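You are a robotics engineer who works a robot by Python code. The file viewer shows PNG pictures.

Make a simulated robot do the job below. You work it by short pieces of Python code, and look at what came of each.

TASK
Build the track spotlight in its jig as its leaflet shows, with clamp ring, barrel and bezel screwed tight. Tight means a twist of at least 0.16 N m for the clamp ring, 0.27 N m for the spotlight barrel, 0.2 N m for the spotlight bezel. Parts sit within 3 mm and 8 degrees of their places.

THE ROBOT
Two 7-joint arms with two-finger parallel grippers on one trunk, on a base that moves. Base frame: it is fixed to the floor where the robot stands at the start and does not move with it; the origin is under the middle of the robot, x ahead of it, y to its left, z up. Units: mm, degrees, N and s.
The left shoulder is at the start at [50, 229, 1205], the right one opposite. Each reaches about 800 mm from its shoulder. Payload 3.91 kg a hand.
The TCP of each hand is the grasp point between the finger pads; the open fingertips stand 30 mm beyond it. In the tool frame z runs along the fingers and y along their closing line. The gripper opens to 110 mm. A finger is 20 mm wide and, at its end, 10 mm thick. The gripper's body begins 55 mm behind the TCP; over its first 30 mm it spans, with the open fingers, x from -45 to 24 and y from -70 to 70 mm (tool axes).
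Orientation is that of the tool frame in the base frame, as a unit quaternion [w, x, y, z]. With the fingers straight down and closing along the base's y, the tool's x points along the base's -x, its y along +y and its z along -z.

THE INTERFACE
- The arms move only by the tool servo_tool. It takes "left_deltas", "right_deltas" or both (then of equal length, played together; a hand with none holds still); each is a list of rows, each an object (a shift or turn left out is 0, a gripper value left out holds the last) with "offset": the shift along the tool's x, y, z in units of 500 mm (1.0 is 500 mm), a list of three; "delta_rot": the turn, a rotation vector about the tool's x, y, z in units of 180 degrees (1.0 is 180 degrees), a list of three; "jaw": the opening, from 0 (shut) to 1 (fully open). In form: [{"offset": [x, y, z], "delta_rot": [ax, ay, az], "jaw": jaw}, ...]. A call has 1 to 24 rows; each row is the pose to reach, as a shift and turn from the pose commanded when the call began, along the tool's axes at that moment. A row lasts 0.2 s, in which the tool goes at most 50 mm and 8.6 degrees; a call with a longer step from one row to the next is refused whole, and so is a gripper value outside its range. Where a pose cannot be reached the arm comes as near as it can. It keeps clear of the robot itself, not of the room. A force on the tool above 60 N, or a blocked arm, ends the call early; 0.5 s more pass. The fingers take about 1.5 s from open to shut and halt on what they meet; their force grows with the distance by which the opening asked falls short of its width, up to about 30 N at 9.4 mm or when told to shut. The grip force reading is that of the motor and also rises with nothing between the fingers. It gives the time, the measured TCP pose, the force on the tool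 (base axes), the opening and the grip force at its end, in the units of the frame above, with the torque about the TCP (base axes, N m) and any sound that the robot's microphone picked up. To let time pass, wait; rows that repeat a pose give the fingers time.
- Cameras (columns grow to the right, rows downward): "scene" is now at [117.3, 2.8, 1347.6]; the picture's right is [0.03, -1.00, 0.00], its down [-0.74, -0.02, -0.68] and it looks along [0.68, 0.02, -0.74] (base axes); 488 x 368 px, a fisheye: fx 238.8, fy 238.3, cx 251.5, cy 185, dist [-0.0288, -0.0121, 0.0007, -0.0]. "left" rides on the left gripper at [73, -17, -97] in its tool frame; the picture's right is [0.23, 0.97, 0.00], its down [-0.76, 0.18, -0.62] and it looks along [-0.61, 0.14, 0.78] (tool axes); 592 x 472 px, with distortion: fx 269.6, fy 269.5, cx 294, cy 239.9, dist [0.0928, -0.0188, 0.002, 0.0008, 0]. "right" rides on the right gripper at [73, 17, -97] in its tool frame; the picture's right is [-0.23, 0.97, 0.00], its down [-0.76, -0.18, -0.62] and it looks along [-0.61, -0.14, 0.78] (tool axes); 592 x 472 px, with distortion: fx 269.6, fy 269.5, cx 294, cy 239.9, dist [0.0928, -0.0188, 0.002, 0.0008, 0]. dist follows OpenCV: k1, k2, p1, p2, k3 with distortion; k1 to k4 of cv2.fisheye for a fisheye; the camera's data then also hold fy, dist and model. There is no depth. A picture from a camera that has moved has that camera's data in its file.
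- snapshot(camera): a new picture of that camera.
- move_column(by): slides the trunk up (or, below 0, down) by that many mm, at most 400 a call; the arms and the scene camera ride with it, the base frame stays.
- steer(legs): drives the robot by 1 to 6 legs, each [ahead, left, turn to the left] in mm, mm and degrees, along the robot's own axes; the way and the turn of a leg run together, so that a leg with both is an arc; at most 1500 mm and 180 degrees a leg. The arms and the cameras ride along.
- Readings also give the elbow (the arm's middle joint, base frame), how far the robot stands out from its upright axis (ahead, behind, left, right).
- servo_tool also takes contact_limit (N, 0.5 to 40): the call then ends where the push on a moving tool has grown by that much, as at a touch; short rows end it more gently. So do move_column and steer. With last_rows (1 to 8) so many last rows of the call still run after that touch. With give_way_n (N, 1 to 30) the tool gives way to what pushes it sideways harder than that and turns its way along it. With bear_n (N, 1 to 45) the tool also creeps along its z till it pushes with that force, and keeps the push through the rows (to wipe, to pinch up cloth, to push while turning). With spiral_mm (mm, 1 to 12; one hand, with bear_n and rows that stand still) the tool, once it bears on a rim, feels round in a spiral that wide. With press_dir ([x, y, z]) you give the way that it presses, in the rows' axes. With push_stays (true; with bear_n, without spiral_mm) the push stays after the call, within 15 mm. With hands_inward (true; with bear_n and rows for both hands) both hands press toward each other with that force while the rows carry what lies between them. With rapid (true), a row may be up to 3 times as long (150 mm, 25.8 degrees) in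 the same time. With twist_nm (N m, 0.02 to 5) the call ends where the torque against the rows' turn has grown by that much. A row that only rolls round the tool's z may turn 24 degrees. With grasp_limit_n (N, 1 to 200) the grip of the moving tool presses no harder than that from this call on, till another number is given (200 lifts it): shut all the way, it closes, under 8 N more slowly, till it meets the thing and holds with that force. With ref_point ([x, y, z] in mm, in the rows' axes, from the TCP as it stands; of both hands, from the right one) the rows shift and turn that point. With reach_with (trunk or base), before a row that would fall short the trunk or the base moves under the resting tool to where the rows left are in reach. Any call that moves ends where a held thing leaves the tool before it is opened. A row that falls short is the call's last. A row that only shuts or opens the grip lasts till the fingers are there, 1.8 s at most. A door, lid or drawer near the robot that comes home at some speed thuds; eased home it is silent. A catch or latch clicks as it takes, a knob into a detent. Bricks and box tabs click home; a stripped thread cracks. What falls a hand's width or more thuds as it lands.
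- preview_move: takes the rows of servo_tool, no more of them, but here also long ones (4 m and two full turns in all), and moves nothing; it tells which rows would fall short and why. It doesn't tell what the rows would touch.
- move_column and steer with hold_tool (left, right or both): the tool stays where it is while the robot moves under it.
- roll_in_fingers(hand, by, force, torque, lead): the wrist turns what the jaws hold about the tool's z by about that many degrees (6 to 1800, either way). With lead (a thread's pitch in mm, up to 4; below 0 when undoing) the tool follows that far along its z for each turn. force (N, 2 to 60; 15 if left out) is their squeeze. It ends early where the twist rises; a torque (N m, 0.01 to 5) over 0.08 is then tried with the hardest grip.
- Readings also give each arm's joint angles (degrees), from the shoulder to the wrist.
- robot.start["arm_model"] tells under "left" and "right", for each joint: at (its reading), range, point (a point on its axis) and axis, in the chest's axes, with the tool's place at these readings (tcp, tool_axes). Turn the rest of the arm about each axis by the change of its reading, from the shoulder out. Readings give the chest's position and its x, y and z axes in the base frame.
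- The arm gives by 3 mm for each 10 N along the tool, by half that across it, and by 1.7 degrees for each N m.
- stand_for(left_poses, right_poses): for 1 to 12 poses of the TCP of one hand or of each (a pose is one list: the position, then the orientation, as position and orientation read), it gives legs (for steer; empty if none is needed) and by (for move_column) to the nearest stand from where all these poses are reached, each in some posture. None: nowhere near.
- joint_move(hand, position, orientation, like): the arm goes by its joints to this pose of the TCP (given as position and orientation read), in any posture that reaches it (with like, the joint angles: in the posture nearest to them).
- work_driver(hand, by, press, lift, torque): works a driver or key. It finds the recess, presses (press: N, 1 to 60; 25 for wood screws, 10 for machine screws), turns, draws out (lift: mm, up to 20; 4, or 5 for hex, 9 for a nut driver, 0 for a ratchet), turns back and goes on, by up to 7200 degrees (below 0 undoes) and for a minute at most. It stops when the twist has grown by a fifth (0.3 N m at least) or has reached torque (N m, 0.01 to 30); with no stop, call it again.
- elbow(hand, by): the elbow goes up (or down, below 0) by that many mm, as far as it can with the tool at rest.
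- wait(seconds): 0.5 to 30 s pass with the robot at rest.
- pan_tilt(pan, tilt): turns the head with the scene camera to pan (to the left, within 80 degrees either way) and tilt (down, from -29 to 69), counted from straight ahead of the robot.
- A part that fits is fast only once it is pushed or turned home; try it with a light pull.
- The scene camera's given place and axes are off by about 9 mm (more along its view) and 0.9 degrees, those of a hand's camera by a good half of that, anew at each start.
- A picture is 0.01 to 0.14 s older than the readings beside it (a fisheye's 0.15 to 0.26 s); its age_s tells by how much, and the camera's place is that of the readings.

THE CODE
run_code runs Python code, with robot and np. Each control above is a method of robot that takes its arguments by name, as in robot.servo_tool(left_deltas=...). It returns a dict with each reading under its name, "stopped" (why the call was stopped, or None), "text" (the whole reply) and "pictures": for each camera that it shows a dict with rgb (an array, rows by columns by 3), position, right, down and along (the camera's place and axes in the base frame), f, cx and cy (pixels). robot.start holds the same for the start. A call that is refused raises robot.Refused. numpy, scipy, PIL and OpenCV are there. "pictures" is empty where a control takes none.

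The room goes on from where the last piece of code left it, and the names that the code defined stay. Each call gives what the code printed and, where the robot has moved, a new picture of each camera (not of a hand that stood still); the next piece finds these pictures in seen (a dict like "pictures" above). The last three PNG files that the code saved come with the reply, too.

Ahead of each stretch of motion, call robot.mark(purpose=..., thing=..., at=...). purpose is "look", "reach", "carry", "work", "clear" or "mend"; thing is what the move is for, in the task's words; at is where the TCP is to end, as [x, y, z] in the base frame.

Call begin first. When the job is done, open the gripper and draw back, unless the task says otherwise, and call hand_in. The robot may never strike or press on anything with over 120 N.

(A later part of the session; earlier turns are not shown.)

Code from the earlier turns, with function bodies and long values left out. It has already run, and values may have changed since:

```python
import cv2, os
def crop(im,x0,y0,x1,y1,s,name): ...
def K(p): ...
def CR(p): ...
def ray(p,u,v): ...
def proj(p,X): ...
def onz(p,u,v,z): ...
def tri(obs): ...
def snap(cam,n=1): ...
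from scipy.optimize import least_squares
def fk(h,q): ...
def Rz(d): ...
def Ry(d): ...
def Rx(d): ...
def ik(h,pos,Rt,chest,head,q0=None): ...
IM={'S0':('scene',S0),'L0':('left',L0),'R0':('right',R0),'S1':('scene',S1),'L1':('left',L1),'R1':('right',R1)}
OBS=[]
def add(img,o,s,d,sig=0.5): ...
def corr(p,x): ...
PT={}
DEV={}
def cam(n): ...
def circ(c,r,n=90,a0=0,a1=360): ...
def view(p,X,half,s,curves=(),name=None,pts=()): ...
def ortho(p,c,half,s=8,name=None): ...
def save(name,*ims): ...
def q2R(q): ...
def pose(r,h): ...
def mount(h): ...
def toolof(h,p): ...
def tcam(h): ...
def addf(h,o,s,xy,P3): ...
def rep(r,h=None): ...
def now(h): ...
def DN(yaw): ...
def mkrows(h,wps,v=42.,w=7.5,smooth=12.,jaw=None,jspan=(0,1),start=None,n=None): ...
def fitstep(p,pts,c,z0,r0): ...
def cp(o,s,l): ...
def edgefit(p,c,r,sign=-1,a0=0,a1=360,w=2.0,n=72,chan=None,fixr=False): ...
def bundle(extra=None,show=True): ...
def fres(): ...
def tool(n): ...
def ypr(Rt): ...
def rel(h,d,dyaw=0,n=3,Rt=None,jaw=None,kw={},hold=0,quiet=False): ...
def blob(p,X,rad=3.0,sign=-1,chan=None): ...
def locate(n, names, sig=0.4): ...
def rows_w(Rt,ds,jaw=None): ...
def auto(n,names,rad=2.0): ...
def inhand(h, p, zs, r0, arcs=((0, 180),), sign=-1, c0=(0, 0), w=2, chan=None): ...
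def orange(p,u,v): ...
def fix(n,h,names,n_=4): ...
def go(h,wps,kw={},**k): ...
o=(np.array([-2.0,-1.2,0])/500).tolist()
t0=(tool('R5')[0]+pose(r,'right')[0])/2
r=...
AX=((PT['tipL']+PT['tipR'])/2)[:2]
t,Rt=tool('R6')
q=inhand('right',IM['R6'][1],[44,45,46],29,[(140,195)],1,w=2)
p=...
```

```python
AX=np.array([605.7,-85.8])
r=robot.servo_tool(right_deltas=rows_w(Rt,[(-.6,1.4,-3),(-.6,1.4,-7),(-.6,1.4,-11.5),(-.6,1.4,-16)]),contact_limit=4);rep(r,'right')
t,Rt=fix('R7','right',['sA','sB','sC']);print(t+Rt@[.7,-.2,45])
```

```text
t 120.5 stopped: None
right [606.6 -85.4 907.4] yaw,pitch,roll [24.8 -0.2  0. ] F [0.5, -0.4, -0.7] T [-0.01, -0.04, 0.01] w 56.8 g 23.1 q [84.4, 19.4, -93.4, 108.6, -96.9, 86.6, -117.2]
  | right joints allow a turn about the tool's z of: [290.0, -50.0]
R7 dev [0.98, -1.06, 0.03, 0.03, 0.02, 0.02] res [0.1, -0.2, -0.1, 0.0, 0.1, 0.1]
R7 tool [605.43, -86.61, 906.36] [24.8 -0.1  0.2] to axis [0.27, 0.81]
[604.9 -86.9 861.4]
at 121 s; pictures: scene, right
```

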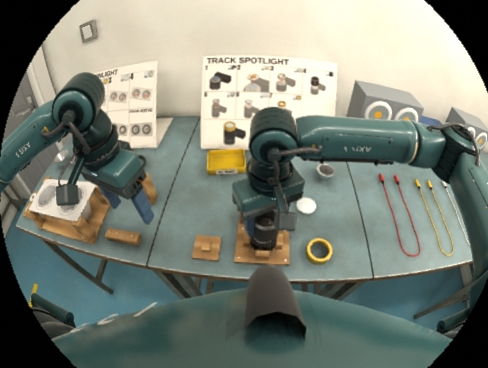

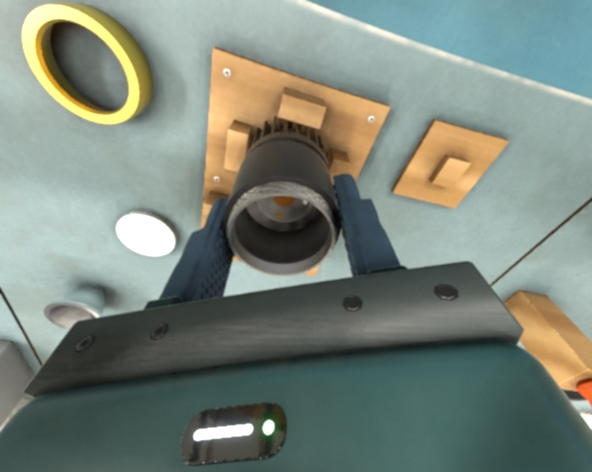

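```python
r=robot.servo_tool(right_deltas=rows_w(Rt,[(.7,1.0,-.5)]+[(.7,1.0,-.5-1.8*k) for k in range(1,7)]),contact_limit=4);rep(r,'right')
t,Rt=fix('R8','right',['sA','sB','sC']);print(t+Rt@[.7,-.2,45])
q=inhand('right',IM['R8'][1],[-5.5,-4.5],23.4,[(110,250)],1,w=2)
crop(IM['R8'][1]['rgb'],200,100,370,280,6,'a.png')
```

```text
t 122.2 stopped: stopped in row 6 (right hand): the force on the tool changed by as much as was asked; the commanded pose now lies on the row's line, as far along as the tool got
right [604.  -85.7 902.7] yaw,pitch,roll [24.7 -0.6  0.3] F [0.9, 0.3, 0.3] T [0.02, -0.03, 0.0] w 56.8 g 23.5 q [84.1, 19.3, -93.8, 108.7, -97.8, 86.1, -116.9]
  | right joints allow a turn about the tool's z of: [300.0, -50.0]
  | stopped in row 6 (right hand): the force on the tool changed by as much as was asked; the commanded pose now lies on the row's line, as far along as the tool got
R8 dev [-0.14, 0.57, 0.62, -0.04, -0.03, 0.02] res [0.2, -0.1, -0.2, 0.1, -0.1, 0.1]
R8 tool [605.35, -85.86, 902.27] [24.8 -0.5  0.2] to axis [0.35, 0.06]
[605.2 -86.1 857.3]
([1.65, 0.16, -5.5], 22.96, 0.1)
([0.79, -0.11, -4.5], 23.27, 0.09)
at 122 s; pictures: scene, right, a.png
```

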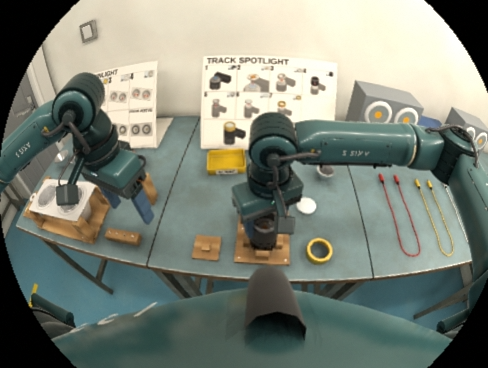

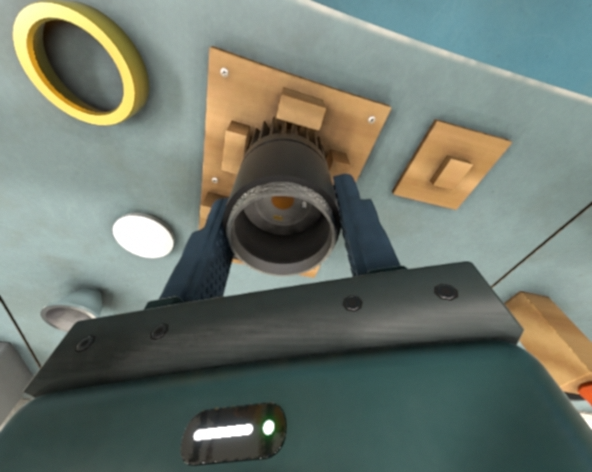

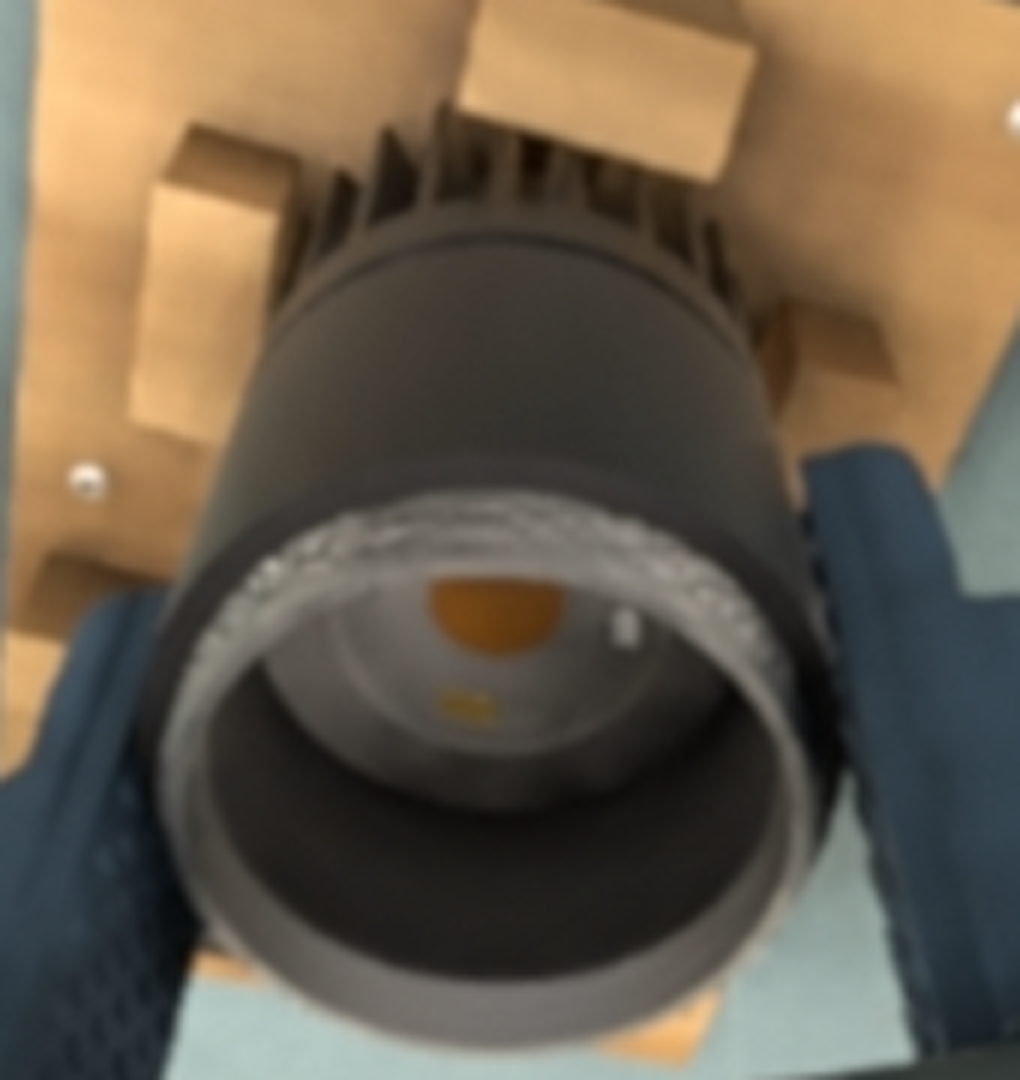

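```python
robot.mark(purpose="work",thing="spotlight barrel",at=[605.5,-85.8,896])
rows=[{'delta_rot':[0,0,a/180]} for a in [10]+list(range(30,271,20))+[280]]
print(robot.preview_move(right_deltas=rows)['text'])
```

```text
every row is in reach
at 122 s; pictures: scene
```

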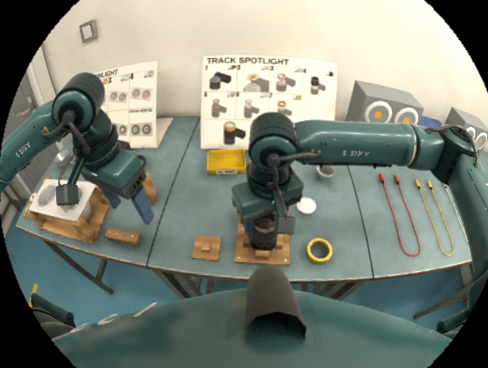

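```python
r=robot.servo_tool(right_deltas=rows,bear_n=4,twist_nm=0.2);rep(r,'right')
IM['R9']=('right',snap('right',4));p=cam('R9')
view(p,[605,-85.5,850],170,3.5,[],'a.png',pts=[PT[k] for k in ['sA','sB','sC','sD','jA','jB','tA','tC']])
```

```text
t 125.6 stopped: None
right [604.5 -85.5 899. ] yaw,pitch,roll [105.    0.1   0.2] F [0.0, 0.9, 2.9] T [-0.05, 0.05, 0.07] w 56.8 g 22.7 q [66.4, 17.7, -76.0, 108.1, -109.7, 102.4, 158.6]
  | right joints allow a turn about the tool's z of: [20.0, -330.0]
a.png origin (114, 12) scale 3.5
at 126 s; pictures: scene, right, a.png
```

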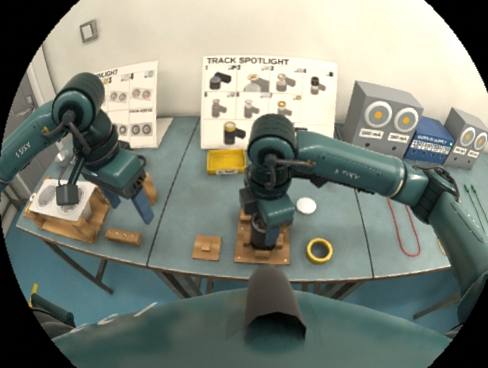

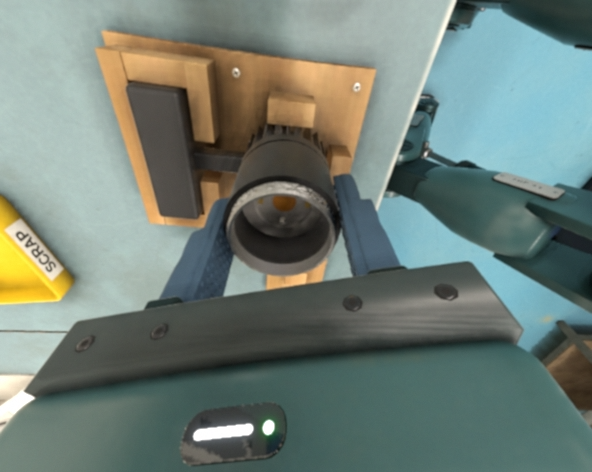

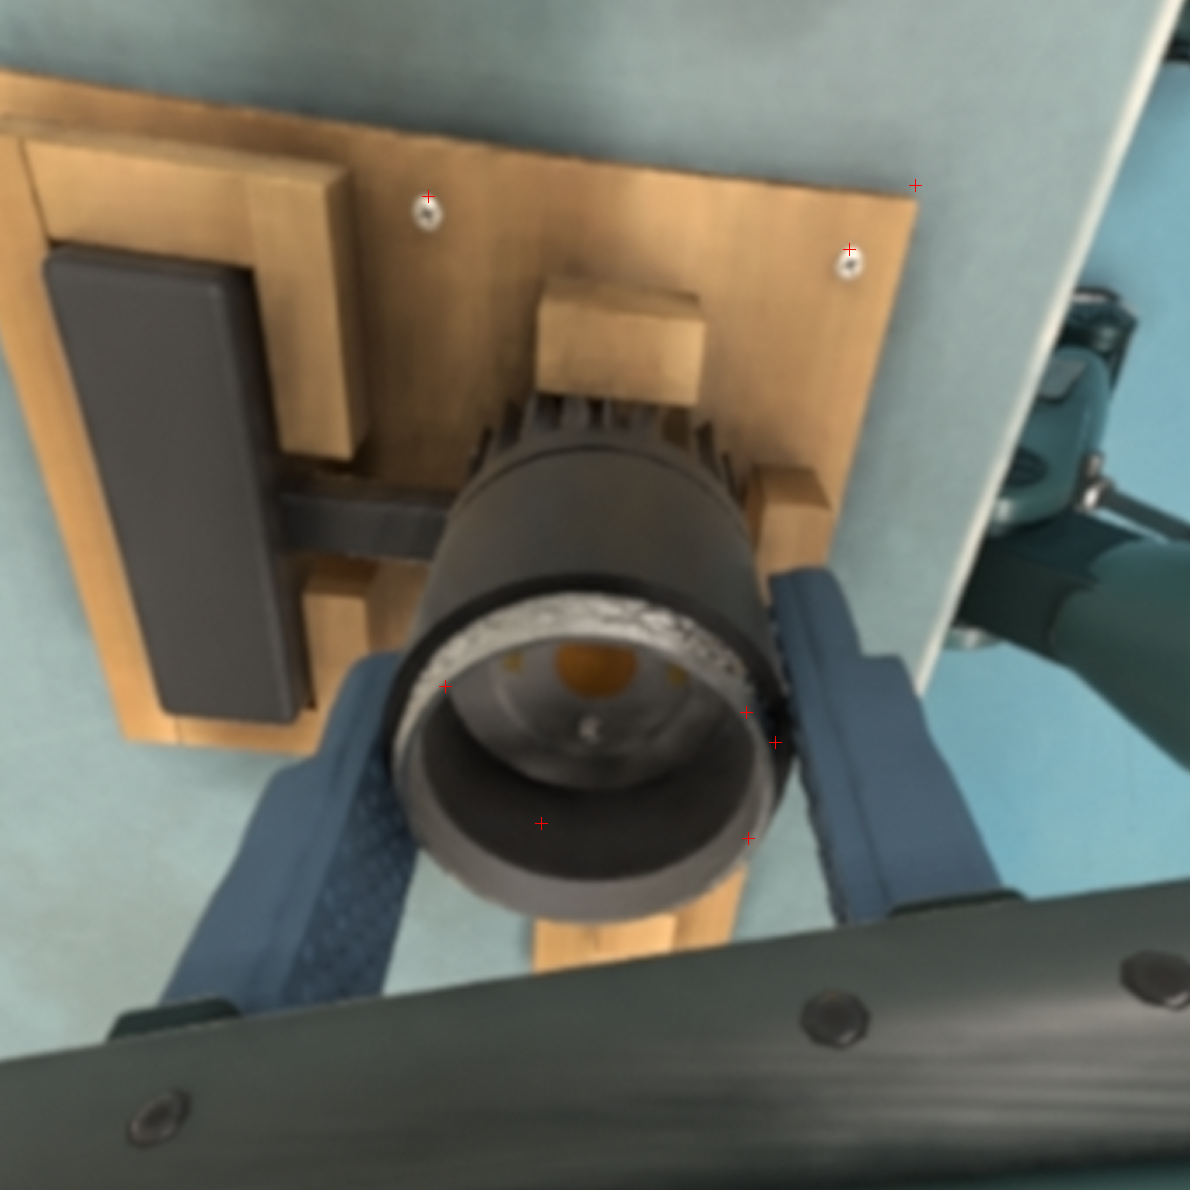

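```python
add('R9',(114,12),3.5,dict(sA=(850,263),sC=(427,212),jA=(917,203),kA=(831,510)),.45)
bundle(fres,False)
for n in ['R6','R7','R8','R9']: print(n,np.round(tool(n)[0],2).tolist(),ypr(tool(n)[1]),np.round(DEV[n],2).tolist())
q=inhand('right',IM['R9'][1],[-5.5,-4.5],25.8,[(-60,60)],1,w=2)
q=inhand('right',IM['R8'][1],[-5.5,-4.5],25.8,[(-60,60)],1,w=2)
save('a.png',*[cv2.resize(IM[n][1]['rgb'][110:290,215:355],None,fx=5,fy=5,interpolation=cv2.INTER_CUBIC) for n in ['R8','R9']])
```

```text
cost 117.38733592881454
scene [-2.08, 6.68, 3.79, -0.69, 0.03, -0.41]
left [-0.77, 2.59, 8.68, -0.07, -0.51, -0.46]
right [4.62, -0.24, -8.07, -0.45, 0.45, -0.48]
R6 [606.74, -86.7, 924.0] [24.8 -0.2  0.1] [0.18, 0.04, -0.18, -0.01, -0.02, 0.05]
R7 [605.46, -86.66, 906.62] [24.8 -0.1  0.2] [0.88, -0.84, -0.16, 0.04, 0.04, 0.02]
R8 [605.33, -85.87, 902.51] [24.9 -0.5  0.2] [-0.15, 0.67, 0.41, -0.05, -0.02, 0.01]
R9 [604.95, -85.98, 899.01] [105.    0.    0.1] [-0.06, -2.31, 0.14, 0.06, 0.0, -0.02]
([0.45, -0.53, -5.5], 23.46, 0.15)
([-0.52, -0.81, -4.5], 23.55, 0.16)
([0.98, -0.03, -5.5], 23.16, 0.08)
([0.21, -0.29, -4.5], 23.4, 0.09)
at 126 s; pictures: a.png
```

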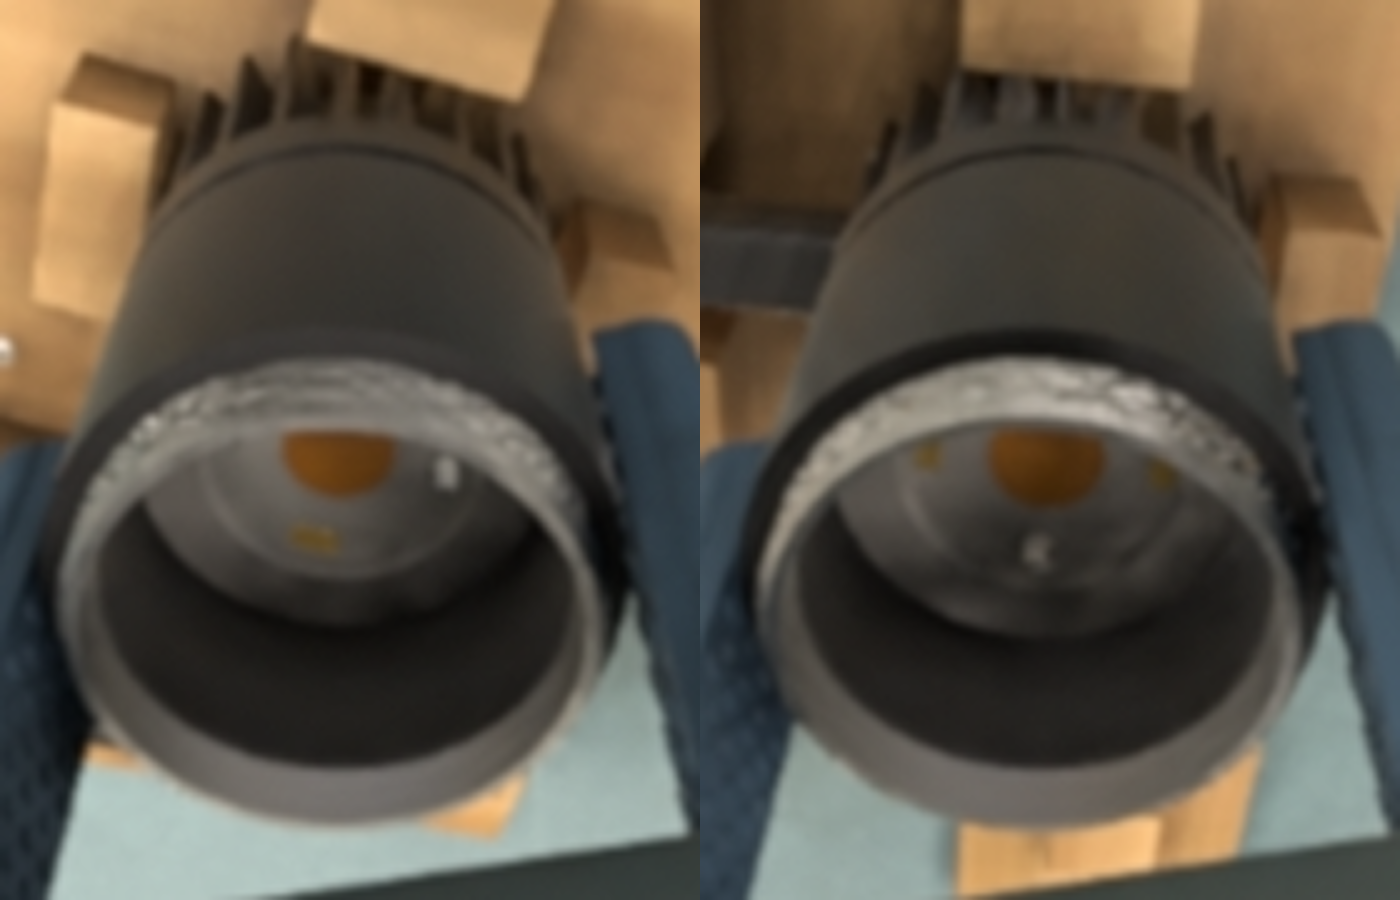

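```python
r=robot.roll_in_fingers(hand='right',by=1700,force=15,torque=0.37,lead=1.0);rep(r,'right')
IM['R10']=('right',snap('right',4));p=cam('R10')
view(p,[605,-85.5,850],170,3.5,[],'a.png',pts=[PT[k] for k in ['sA','sB','sC','sD','jA','jB','tA','tC']])
```

```text
t 187.4 stopped: the twist at the wrist rose to the torque asked for
right [606.3 -85.5 894.4] yaw,pitch,roll [-150.5   -0.5    0.3] F [0.0, -0.6, 0.5] T [0.0, -0.02, 0.02] w 72.8 g 0.1 q [73.6, 19.1, -84.2, 108.3, -105.1, 94.9, 56.1]
  | fingers rolled: 831.0
  | strokes: 7
  | stopped: the twist at the wrist rose to the torque asked for
a.png origin (114, 20) scale 3.5
at 187 s; pictures: scene, right, a.png
```

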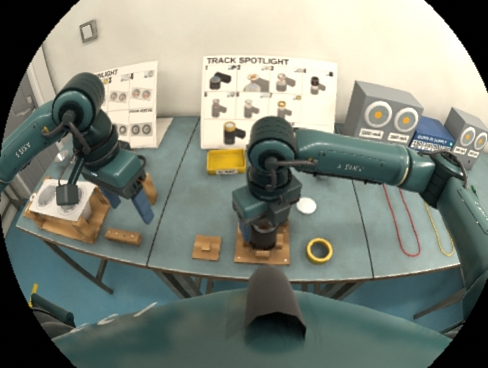

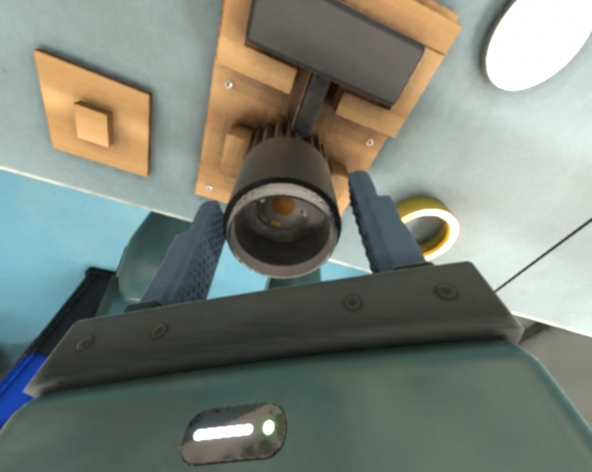

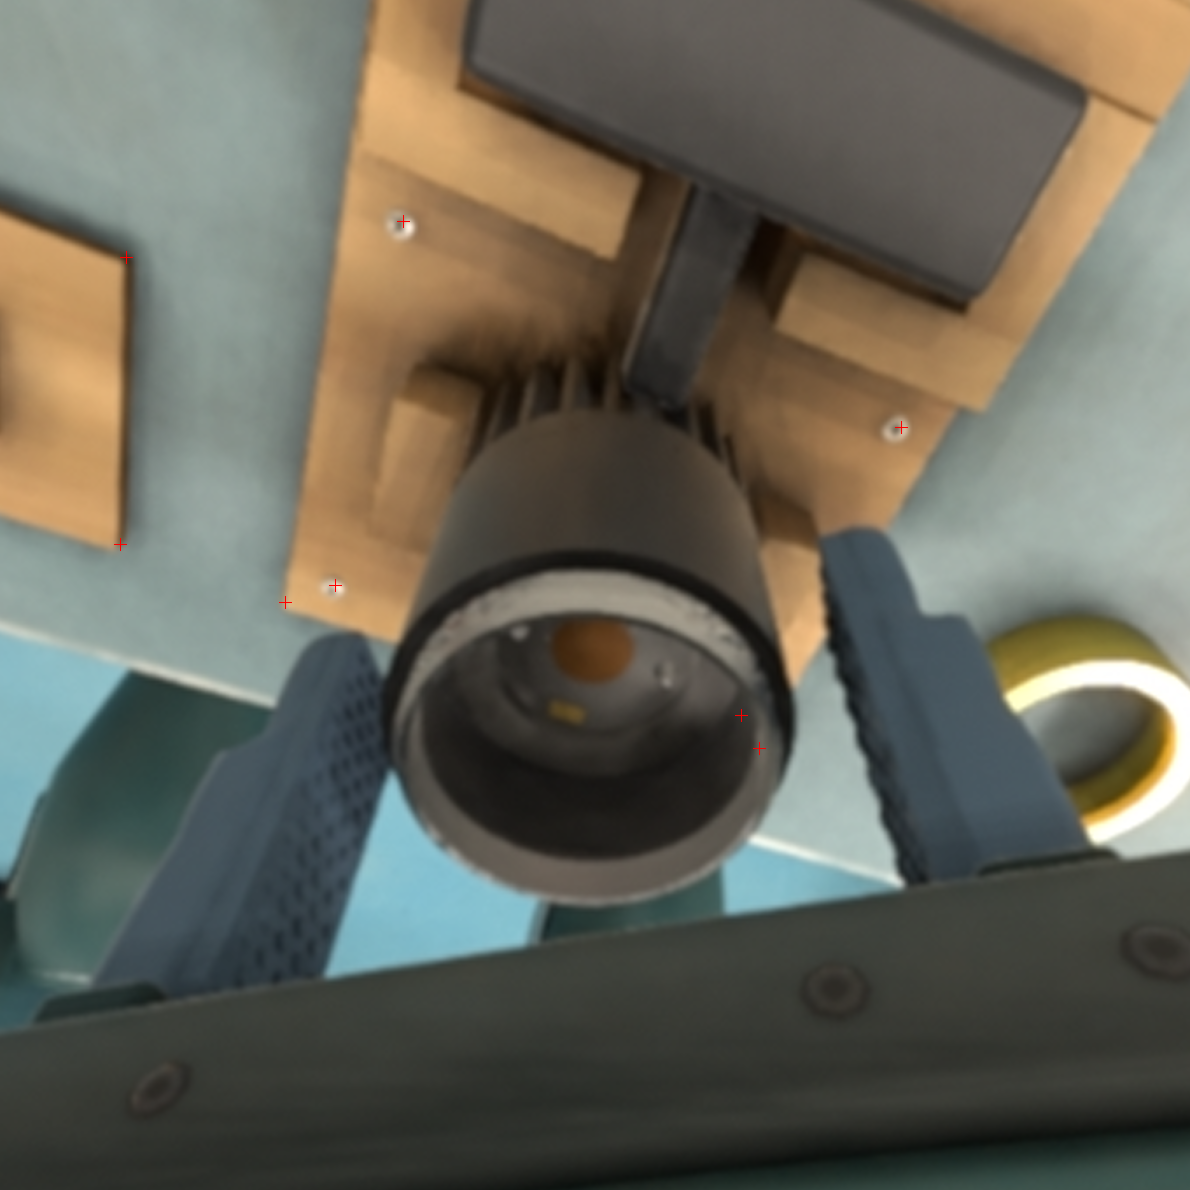

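```python
add('R10',(114,20),3.5,dict(sD=(401,225),sC=(896,429),sB=(333,587),jB=(285,604),tC=(126,259),tA=(119,550)),.45)
bundle(fres,False);print(np.round(tool('R10')[0],2),DEV['R10'])
p=cam('R10');a=np.degrees(np.arctan2(*(p['position'][:2]-AX)[::-1]))
for z in (899,900,901,902): print(z,edgefit(p,[*AX,z],23.4,1,a0=a-60,a1=a+60,w=2)[:3])
def multifit(specs,c,r0,it=2):
    # specs: (picture,sign,relative arc from the camera's side)
    c=np.array(c,float)
    for _ in range(it):
        R_=[]
        for n,sg,a0,a1 in specs:
            p=cam(n);a=np.degrees(np.arctan2(*(p['position'][:2]-c[:2])[::-1]))
            E=edgefit(p,c,r0,sg,a0=a+a0,a1=a+a1,w=2.5,n=40)[3]
            R_.append((p['position'],E-p['position']))
        def f(x): return np.concatenate([np.linalg.norm((o+d*((x[2]-o[2])/d[:,2])[:,None])[:,:2]-x[:2],axis=1)-x[3] for o,d in R_])
        s=least_squares(f,[*c,r0],loss='soft_l1',f_scale=.3);c=s.x[:3];r0=s.x[3]
    return np.round(s.x,2).tolist(),round(float(np.median(abs(s.fun))),2)
print('refl',multifit([('R1',-1,0,360),('R3',-1,0,360),('R6',-1,90,270)],[815,-266,834],25.3))
print('disc',multifit([(n,-1,110,250) for n in ['R1','R6','R7','R8','L6','L7','L9','L20']],[710,-200,805],25))
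print('bezel',multifit([(n,-1,110,250) for n in ['R1','R2','L1','L6','R6','R7']],[578,-210,818],29))
save('a.png',*[view(cam(n),[710,-200,803],50,7,[circ([710.5,-200,798.3],25)]) for n in ['L20','R8']])
save('b.png',*[view(cam(n),[815,-266,825],70,5) for n in ['R5','R8']])
```

```text
cost 121.03185152974373
scene [-2.04, 6.65, 3.82, -0.7, 0.03, -0.4]
left [-0.8, 2.6, 8.66, -0.07, -0.5, -0.45]
right [4.6, -0.15, -8.1, -0.42, 0.46, -0.46]
[606.1 -85.8 895.5] [ 0.3 -0.1 -0.4  0.   0.   0. ]
899 (array([604.7, -85.9, 899. ]), np.float64(25.17), 0.0)
900 (array([605.5, -85.7, 900. ]), np.float64(24.91), 0.02)
901 (array([606.3, -85.5, 901. ]), np.float64(24.66), 0.02)
902 (array([607.1, -85.3, 902. ]), np.float64(24.4), 0.07)
refl ([813.08, -267.22, 835.16, 26.25], 0.81)
disc ([712.43, -199.76, 805.18, 25.61], 0.22)
bezel ([579.34, -210.86, 818.37, 28.64], 0.12)
at 187 s; pictures: a.png, b.png
```

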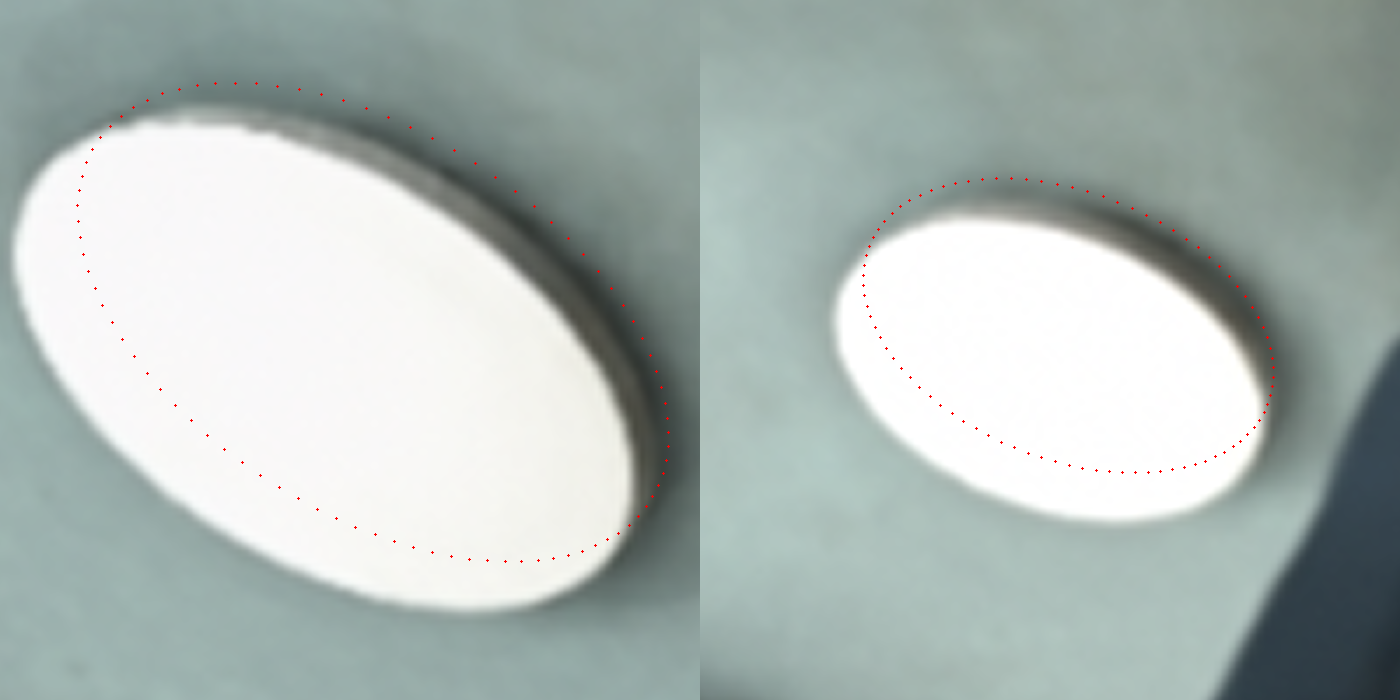

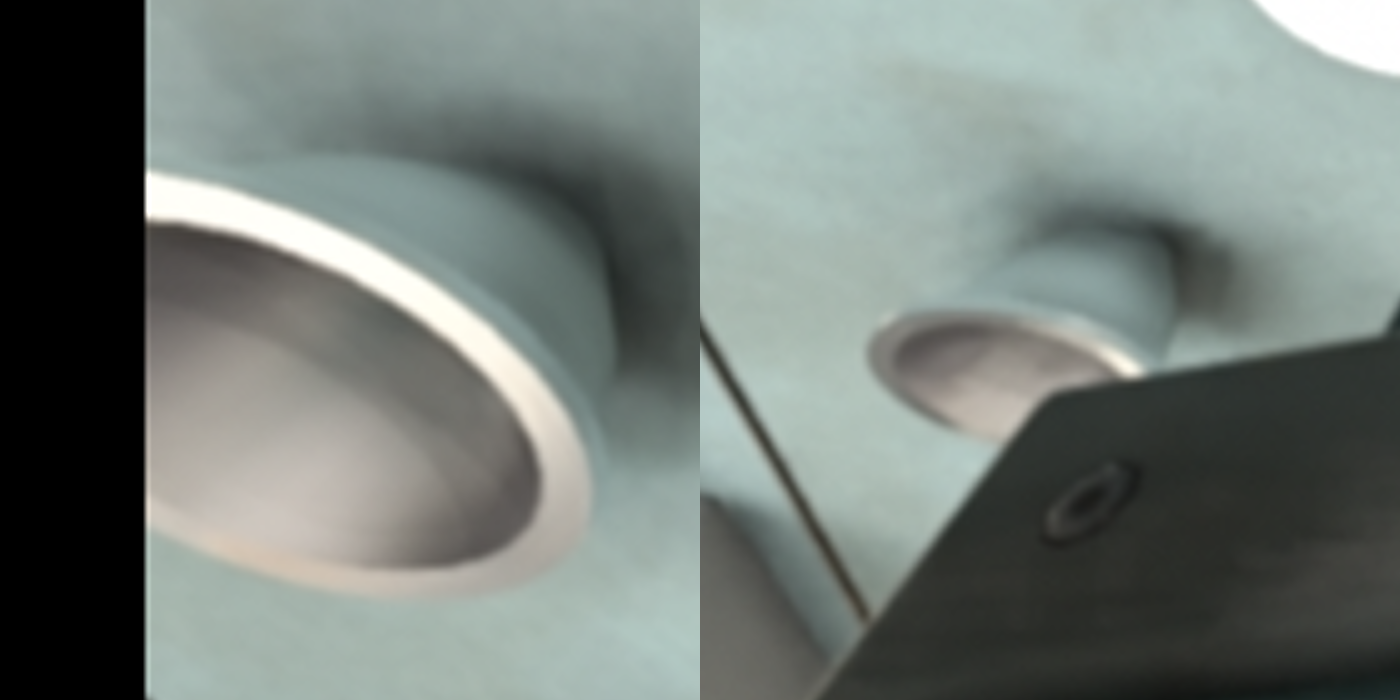

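```python
print('leaflet foot',onz(cam('R3'),78,166,800),onz(cam('R3'),350,268,800))
print('leaflet top right',tri([(cam('S0'),220+963/8,40+172/8),(cam('S1'),200+1078/8,65+115/8),(cam('S2'),195+1152/8,42+105/8)]))
AX=np.array([605.7,-85.8])
t,Rt=tool('R10')
wp=[([606,-86,950],DN(-140)),([800,-255,925],DN(-58)),([815,-266,890],DN(-50))]
rows=mkrows('right',wp,start=(t,Rt),jaw=64,jspan=(.35,1),w=8.2);print(len(rows),robot.preview_move(right_deltas=rows)['text'])
for k in rows: print(t+Rt@np.array(k['offset'])*500,k.get('jaw'))
```

```text
leaflet foot [ 918.5 -314.1  800. ] [932.4 -16.8 800. ]
leaflet top right (array([1012.1, -310.4, 1082.4]), [2.7, 0.6, 2.1])
14 every row is in reach
[606.  -85.9 917.5] None
[610.3 -89.8 947.5] None
[ 627.9 -105.1  947.2] None
[ 646.4 -121.2  944.8] None
[ 664.8 -137.2  942.4] 0.5818181818181818
[ 683.3 -153.3  940. ] 0.5818181818181818
[ 701.7 -169.4  937.7] 0.5818181818181818
[ 720.2 -185.5  935.3] 0.5818181818181818
[ 738.6 -201.5  932.9] 0.5818181818181818
[ 757.1 -217.6  930.5] 0.5818181818181818
[ 775.6 -233.7  928.2] 0.5818181818181818
[ 793.9 -249.7  925.1] 0.5818181818181818
[ 809.9 -262.2  901.9] 0.5818181818181818
[ 815. -266.  890.] 0.5818181818181818
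at 187 s; pictures: scene
```

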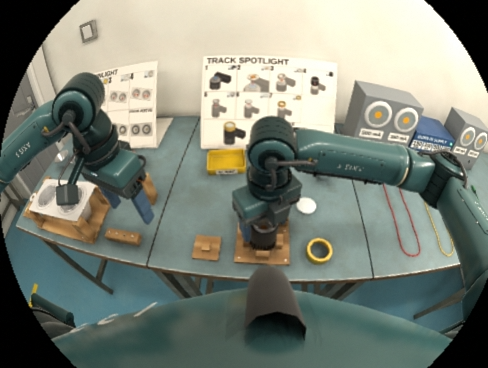

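```python
robot.mark(purpose="reach",thing="reflector",at=[815,-266,861])
r=go('right',wp,start=(t,Rt),jaw=64,jspan=(.35,1),w=8.2)
IM['R11']=('right',snap('right',6));t,Rt=tool('R11');p=cam('R11');print(t,ypr(Rt))
for z in (833,835,837): print(edgefit(p,[815,-266,z],25.4,-1,w=3)[:3],edgefit(p,[815,-266,z],20.7,1,w=3)[:3])
print(multifit([('R1',1,0,360),('R3',1,0,360),('R11',1,0,360)],[815,-266,835],20.7))
view(p,[815,-266,830],80,7,[],'a.png')
```

```text
14 rows; preview: every row is in reach
t 190.7 stopped: None
right [ 815.3 -263.5  890.2] yaw,pitch,roll [-50.2   0.1   0. ] F [0.1, 0.8, -0.1] T [-0.04, 0.02, -0.01] w 63.8 g 0.1 q [80.0, 25.8, -84.0, 62.5, -98.6, 87.3, -95.3]
  | right joints allow a turn about the tool's z of: [270.0, -70.0]
[ 816.1 -264.5  892. ] [-50.1   0.1  -0.1]
(array([ 815. , -268.3,  833. ]), np.float64(25.8), 0.17) (array([ 815.2, -268.6,  833. ]), np.float64(20.89), 0.0)
(array([ 814.6, -267.4,  835. ]), np.float64(25.47), 0.17) (array([ 814.8, -267.7,  835. ]), np.float64(20.63), 0.0)
(array([ 814.3, -266.4,  837. ]), np.float64(25.16), 0.15) (array([ 814.5, -266.7,  837. ]), np.float64(20.38), 0.0)
([815.54, -267.54, 832.16, 20.54], 0.5)
a.png origin (203, 98) scale 7
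at 191 s; pictures: scene, right, a.png
```

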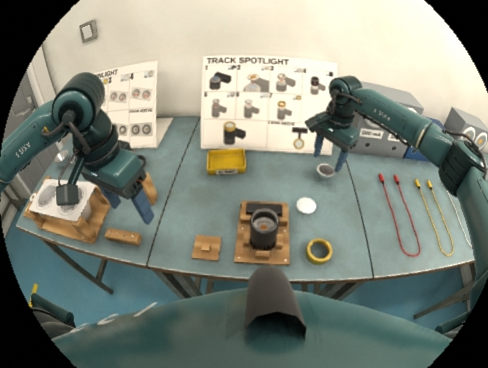

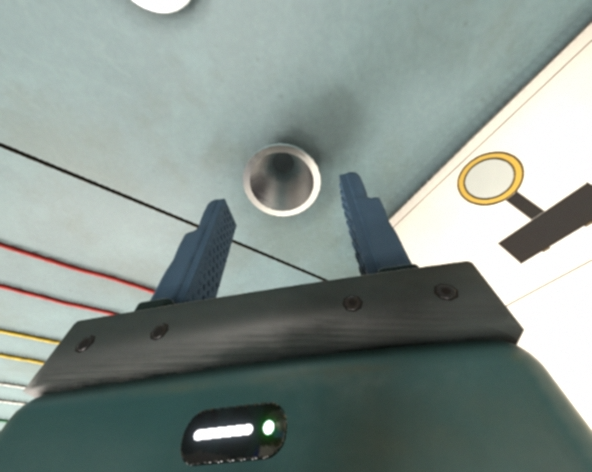

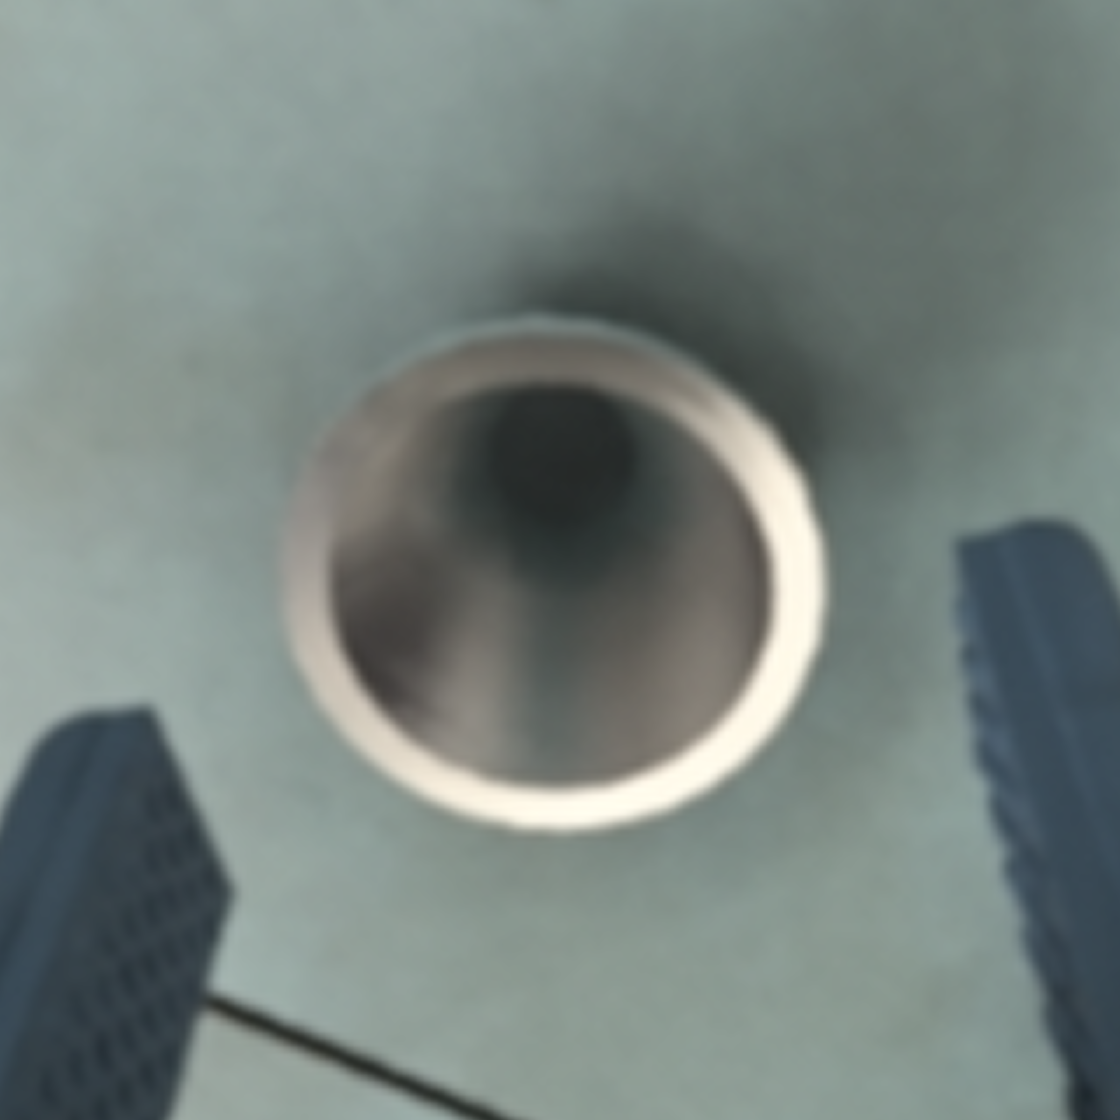

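```python
r=rel('right',[-1.1,-3.6,-32],n=4,Rt=Rt,jaw=59)
IM['R12']=('right',snap('right',6));t,Rt=tool('R12');print(t,ypr(Rt))
q=inhand('right',IM['R12'][1],[24,26,28],20.7,[(0,360)],1,w=2.5)
q=inhand('right',IM['R12'][1],[24,26,28],25.5,[(-60,70)],-1,w=2.5)
view(q,[0,0,-26],85,7,[circ([0,0,-26],20.7),circ([0,0,-26],25.5)],'a.png')
```

```text
t 192.0 stopped: None
right [ 814.1 -268.4  859.1] yaw,pitch,roll [-50.2   0.1   0. ] F [-0.3, 0.5, -0.3] T [0.0, 0.03, 0.01] w 58.8 g 0.0 q [77.0, 25.7, -85.0, 61.3, -99.8, 83.9, -96.1]
  | right joints allow a turn about the tool's z of: [270.0, -70.0]
[ 813.5 -268.2  859.1] [-50.3   0.1   0.1]
([0.13, 1.12, 24.0], 20.58, 0.12)
([-1.07, 0.78, 26.0], 20.9, 0.12)
([-2.28, 0.44, 28.0], 21.23, 0.13)
([-0.03, 1.02, 24.0], 25.03, 0.01)
([-1.2, 0.68, 26.0], 25.46, 0.01)
([-2.42, 0.33, 28.0], 25.84, 0.01)
a.png origin (198, 120) scale 7
at 192 s; pictures: scene, right, a.png
```

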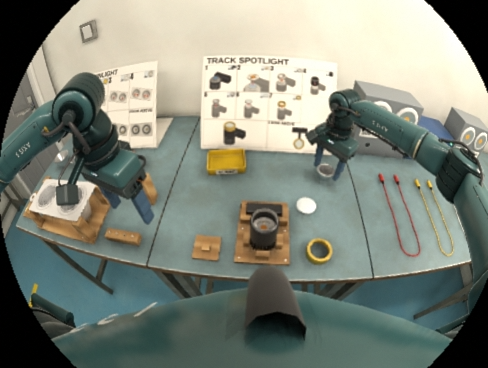

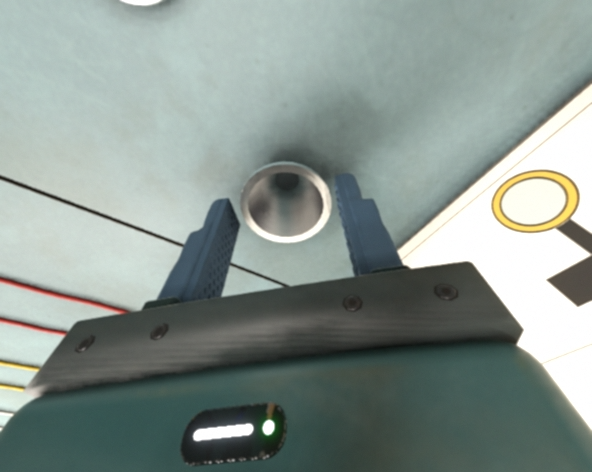

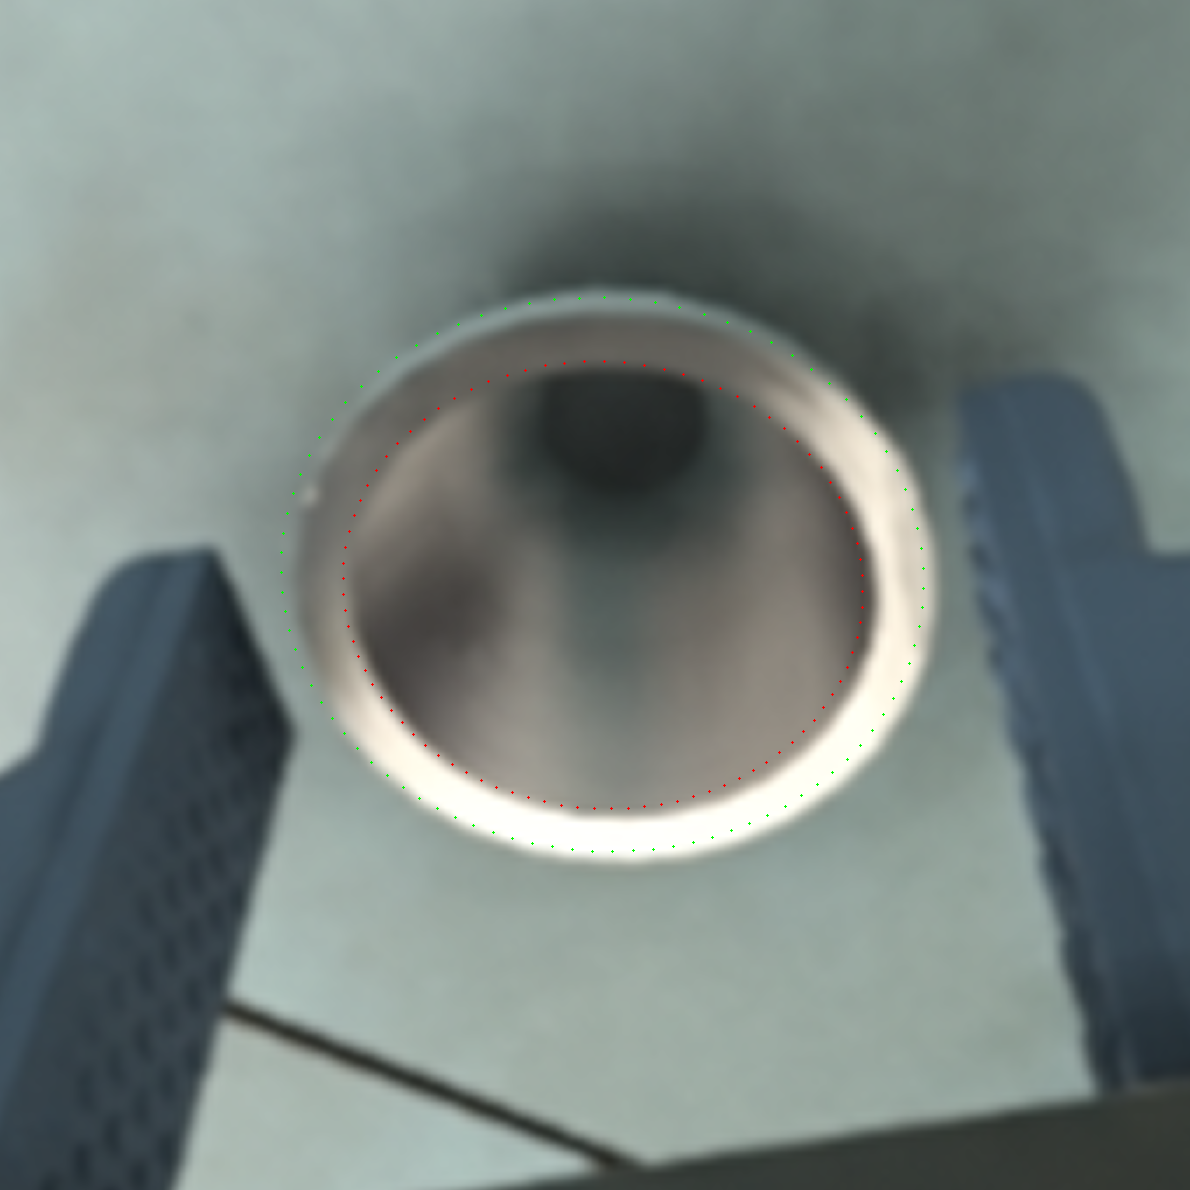

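```python
o=(np.array([-.6,.7,0])/500).tolist()
r=robot.servo_tool(right_deltas=[{'offset':o},{'offset':o,'jaw':0.0}],grasp_limit_n=14);rep(r,'right')
IM['R13']=('right',snap('right',6))
q=inhand('right',IM['R13'][1],[24,25,26],20.7,[(-80,100)],1,w=2.5)
q=inhand('right',IM['R13'][1],[24,25,26],25.5,[(-55,55)],-1,w=2.5)
view(q,[0,0,-26],85,7,[circ([0,0,-25.5],20.8),circ([0,0,-25.5],25.4),circ([0,0,-61],8)],'a.png')
```

```text
t 193.6 stopped: None
right [ 813.8 -268.8  859.2] yaw,pitch,roll [-50.2   0.1   0. ] F [0.3, -0.4, 0.0] T [0.01, -0.02, -0.01] w 50.3 g 14.8 q [77.0, 25.8, -85.0, 61.4, -99.8, 84.0, -96.0]
  | right joints allow a turn about the tool's z of: [270.0, -70.0]
([0.31, 0.13, 24.0], 20.61, 0.0)
([-0.31, -0.04, 25.0], 20.76, 0.01)
([-0.89, -0.23, 26.0], 20.94, 0.01)
([-0.04, 0.11, 24.0], 24.96, 0.01)
([-0.63, -0.08, 25.0], 25.17, 0.01)
([-1.22, -0.26, 26.0], 25.38, 0.01)
a.png origin (198, 120) scale 7
at 194 s; pictures: scene, right, a.png
```

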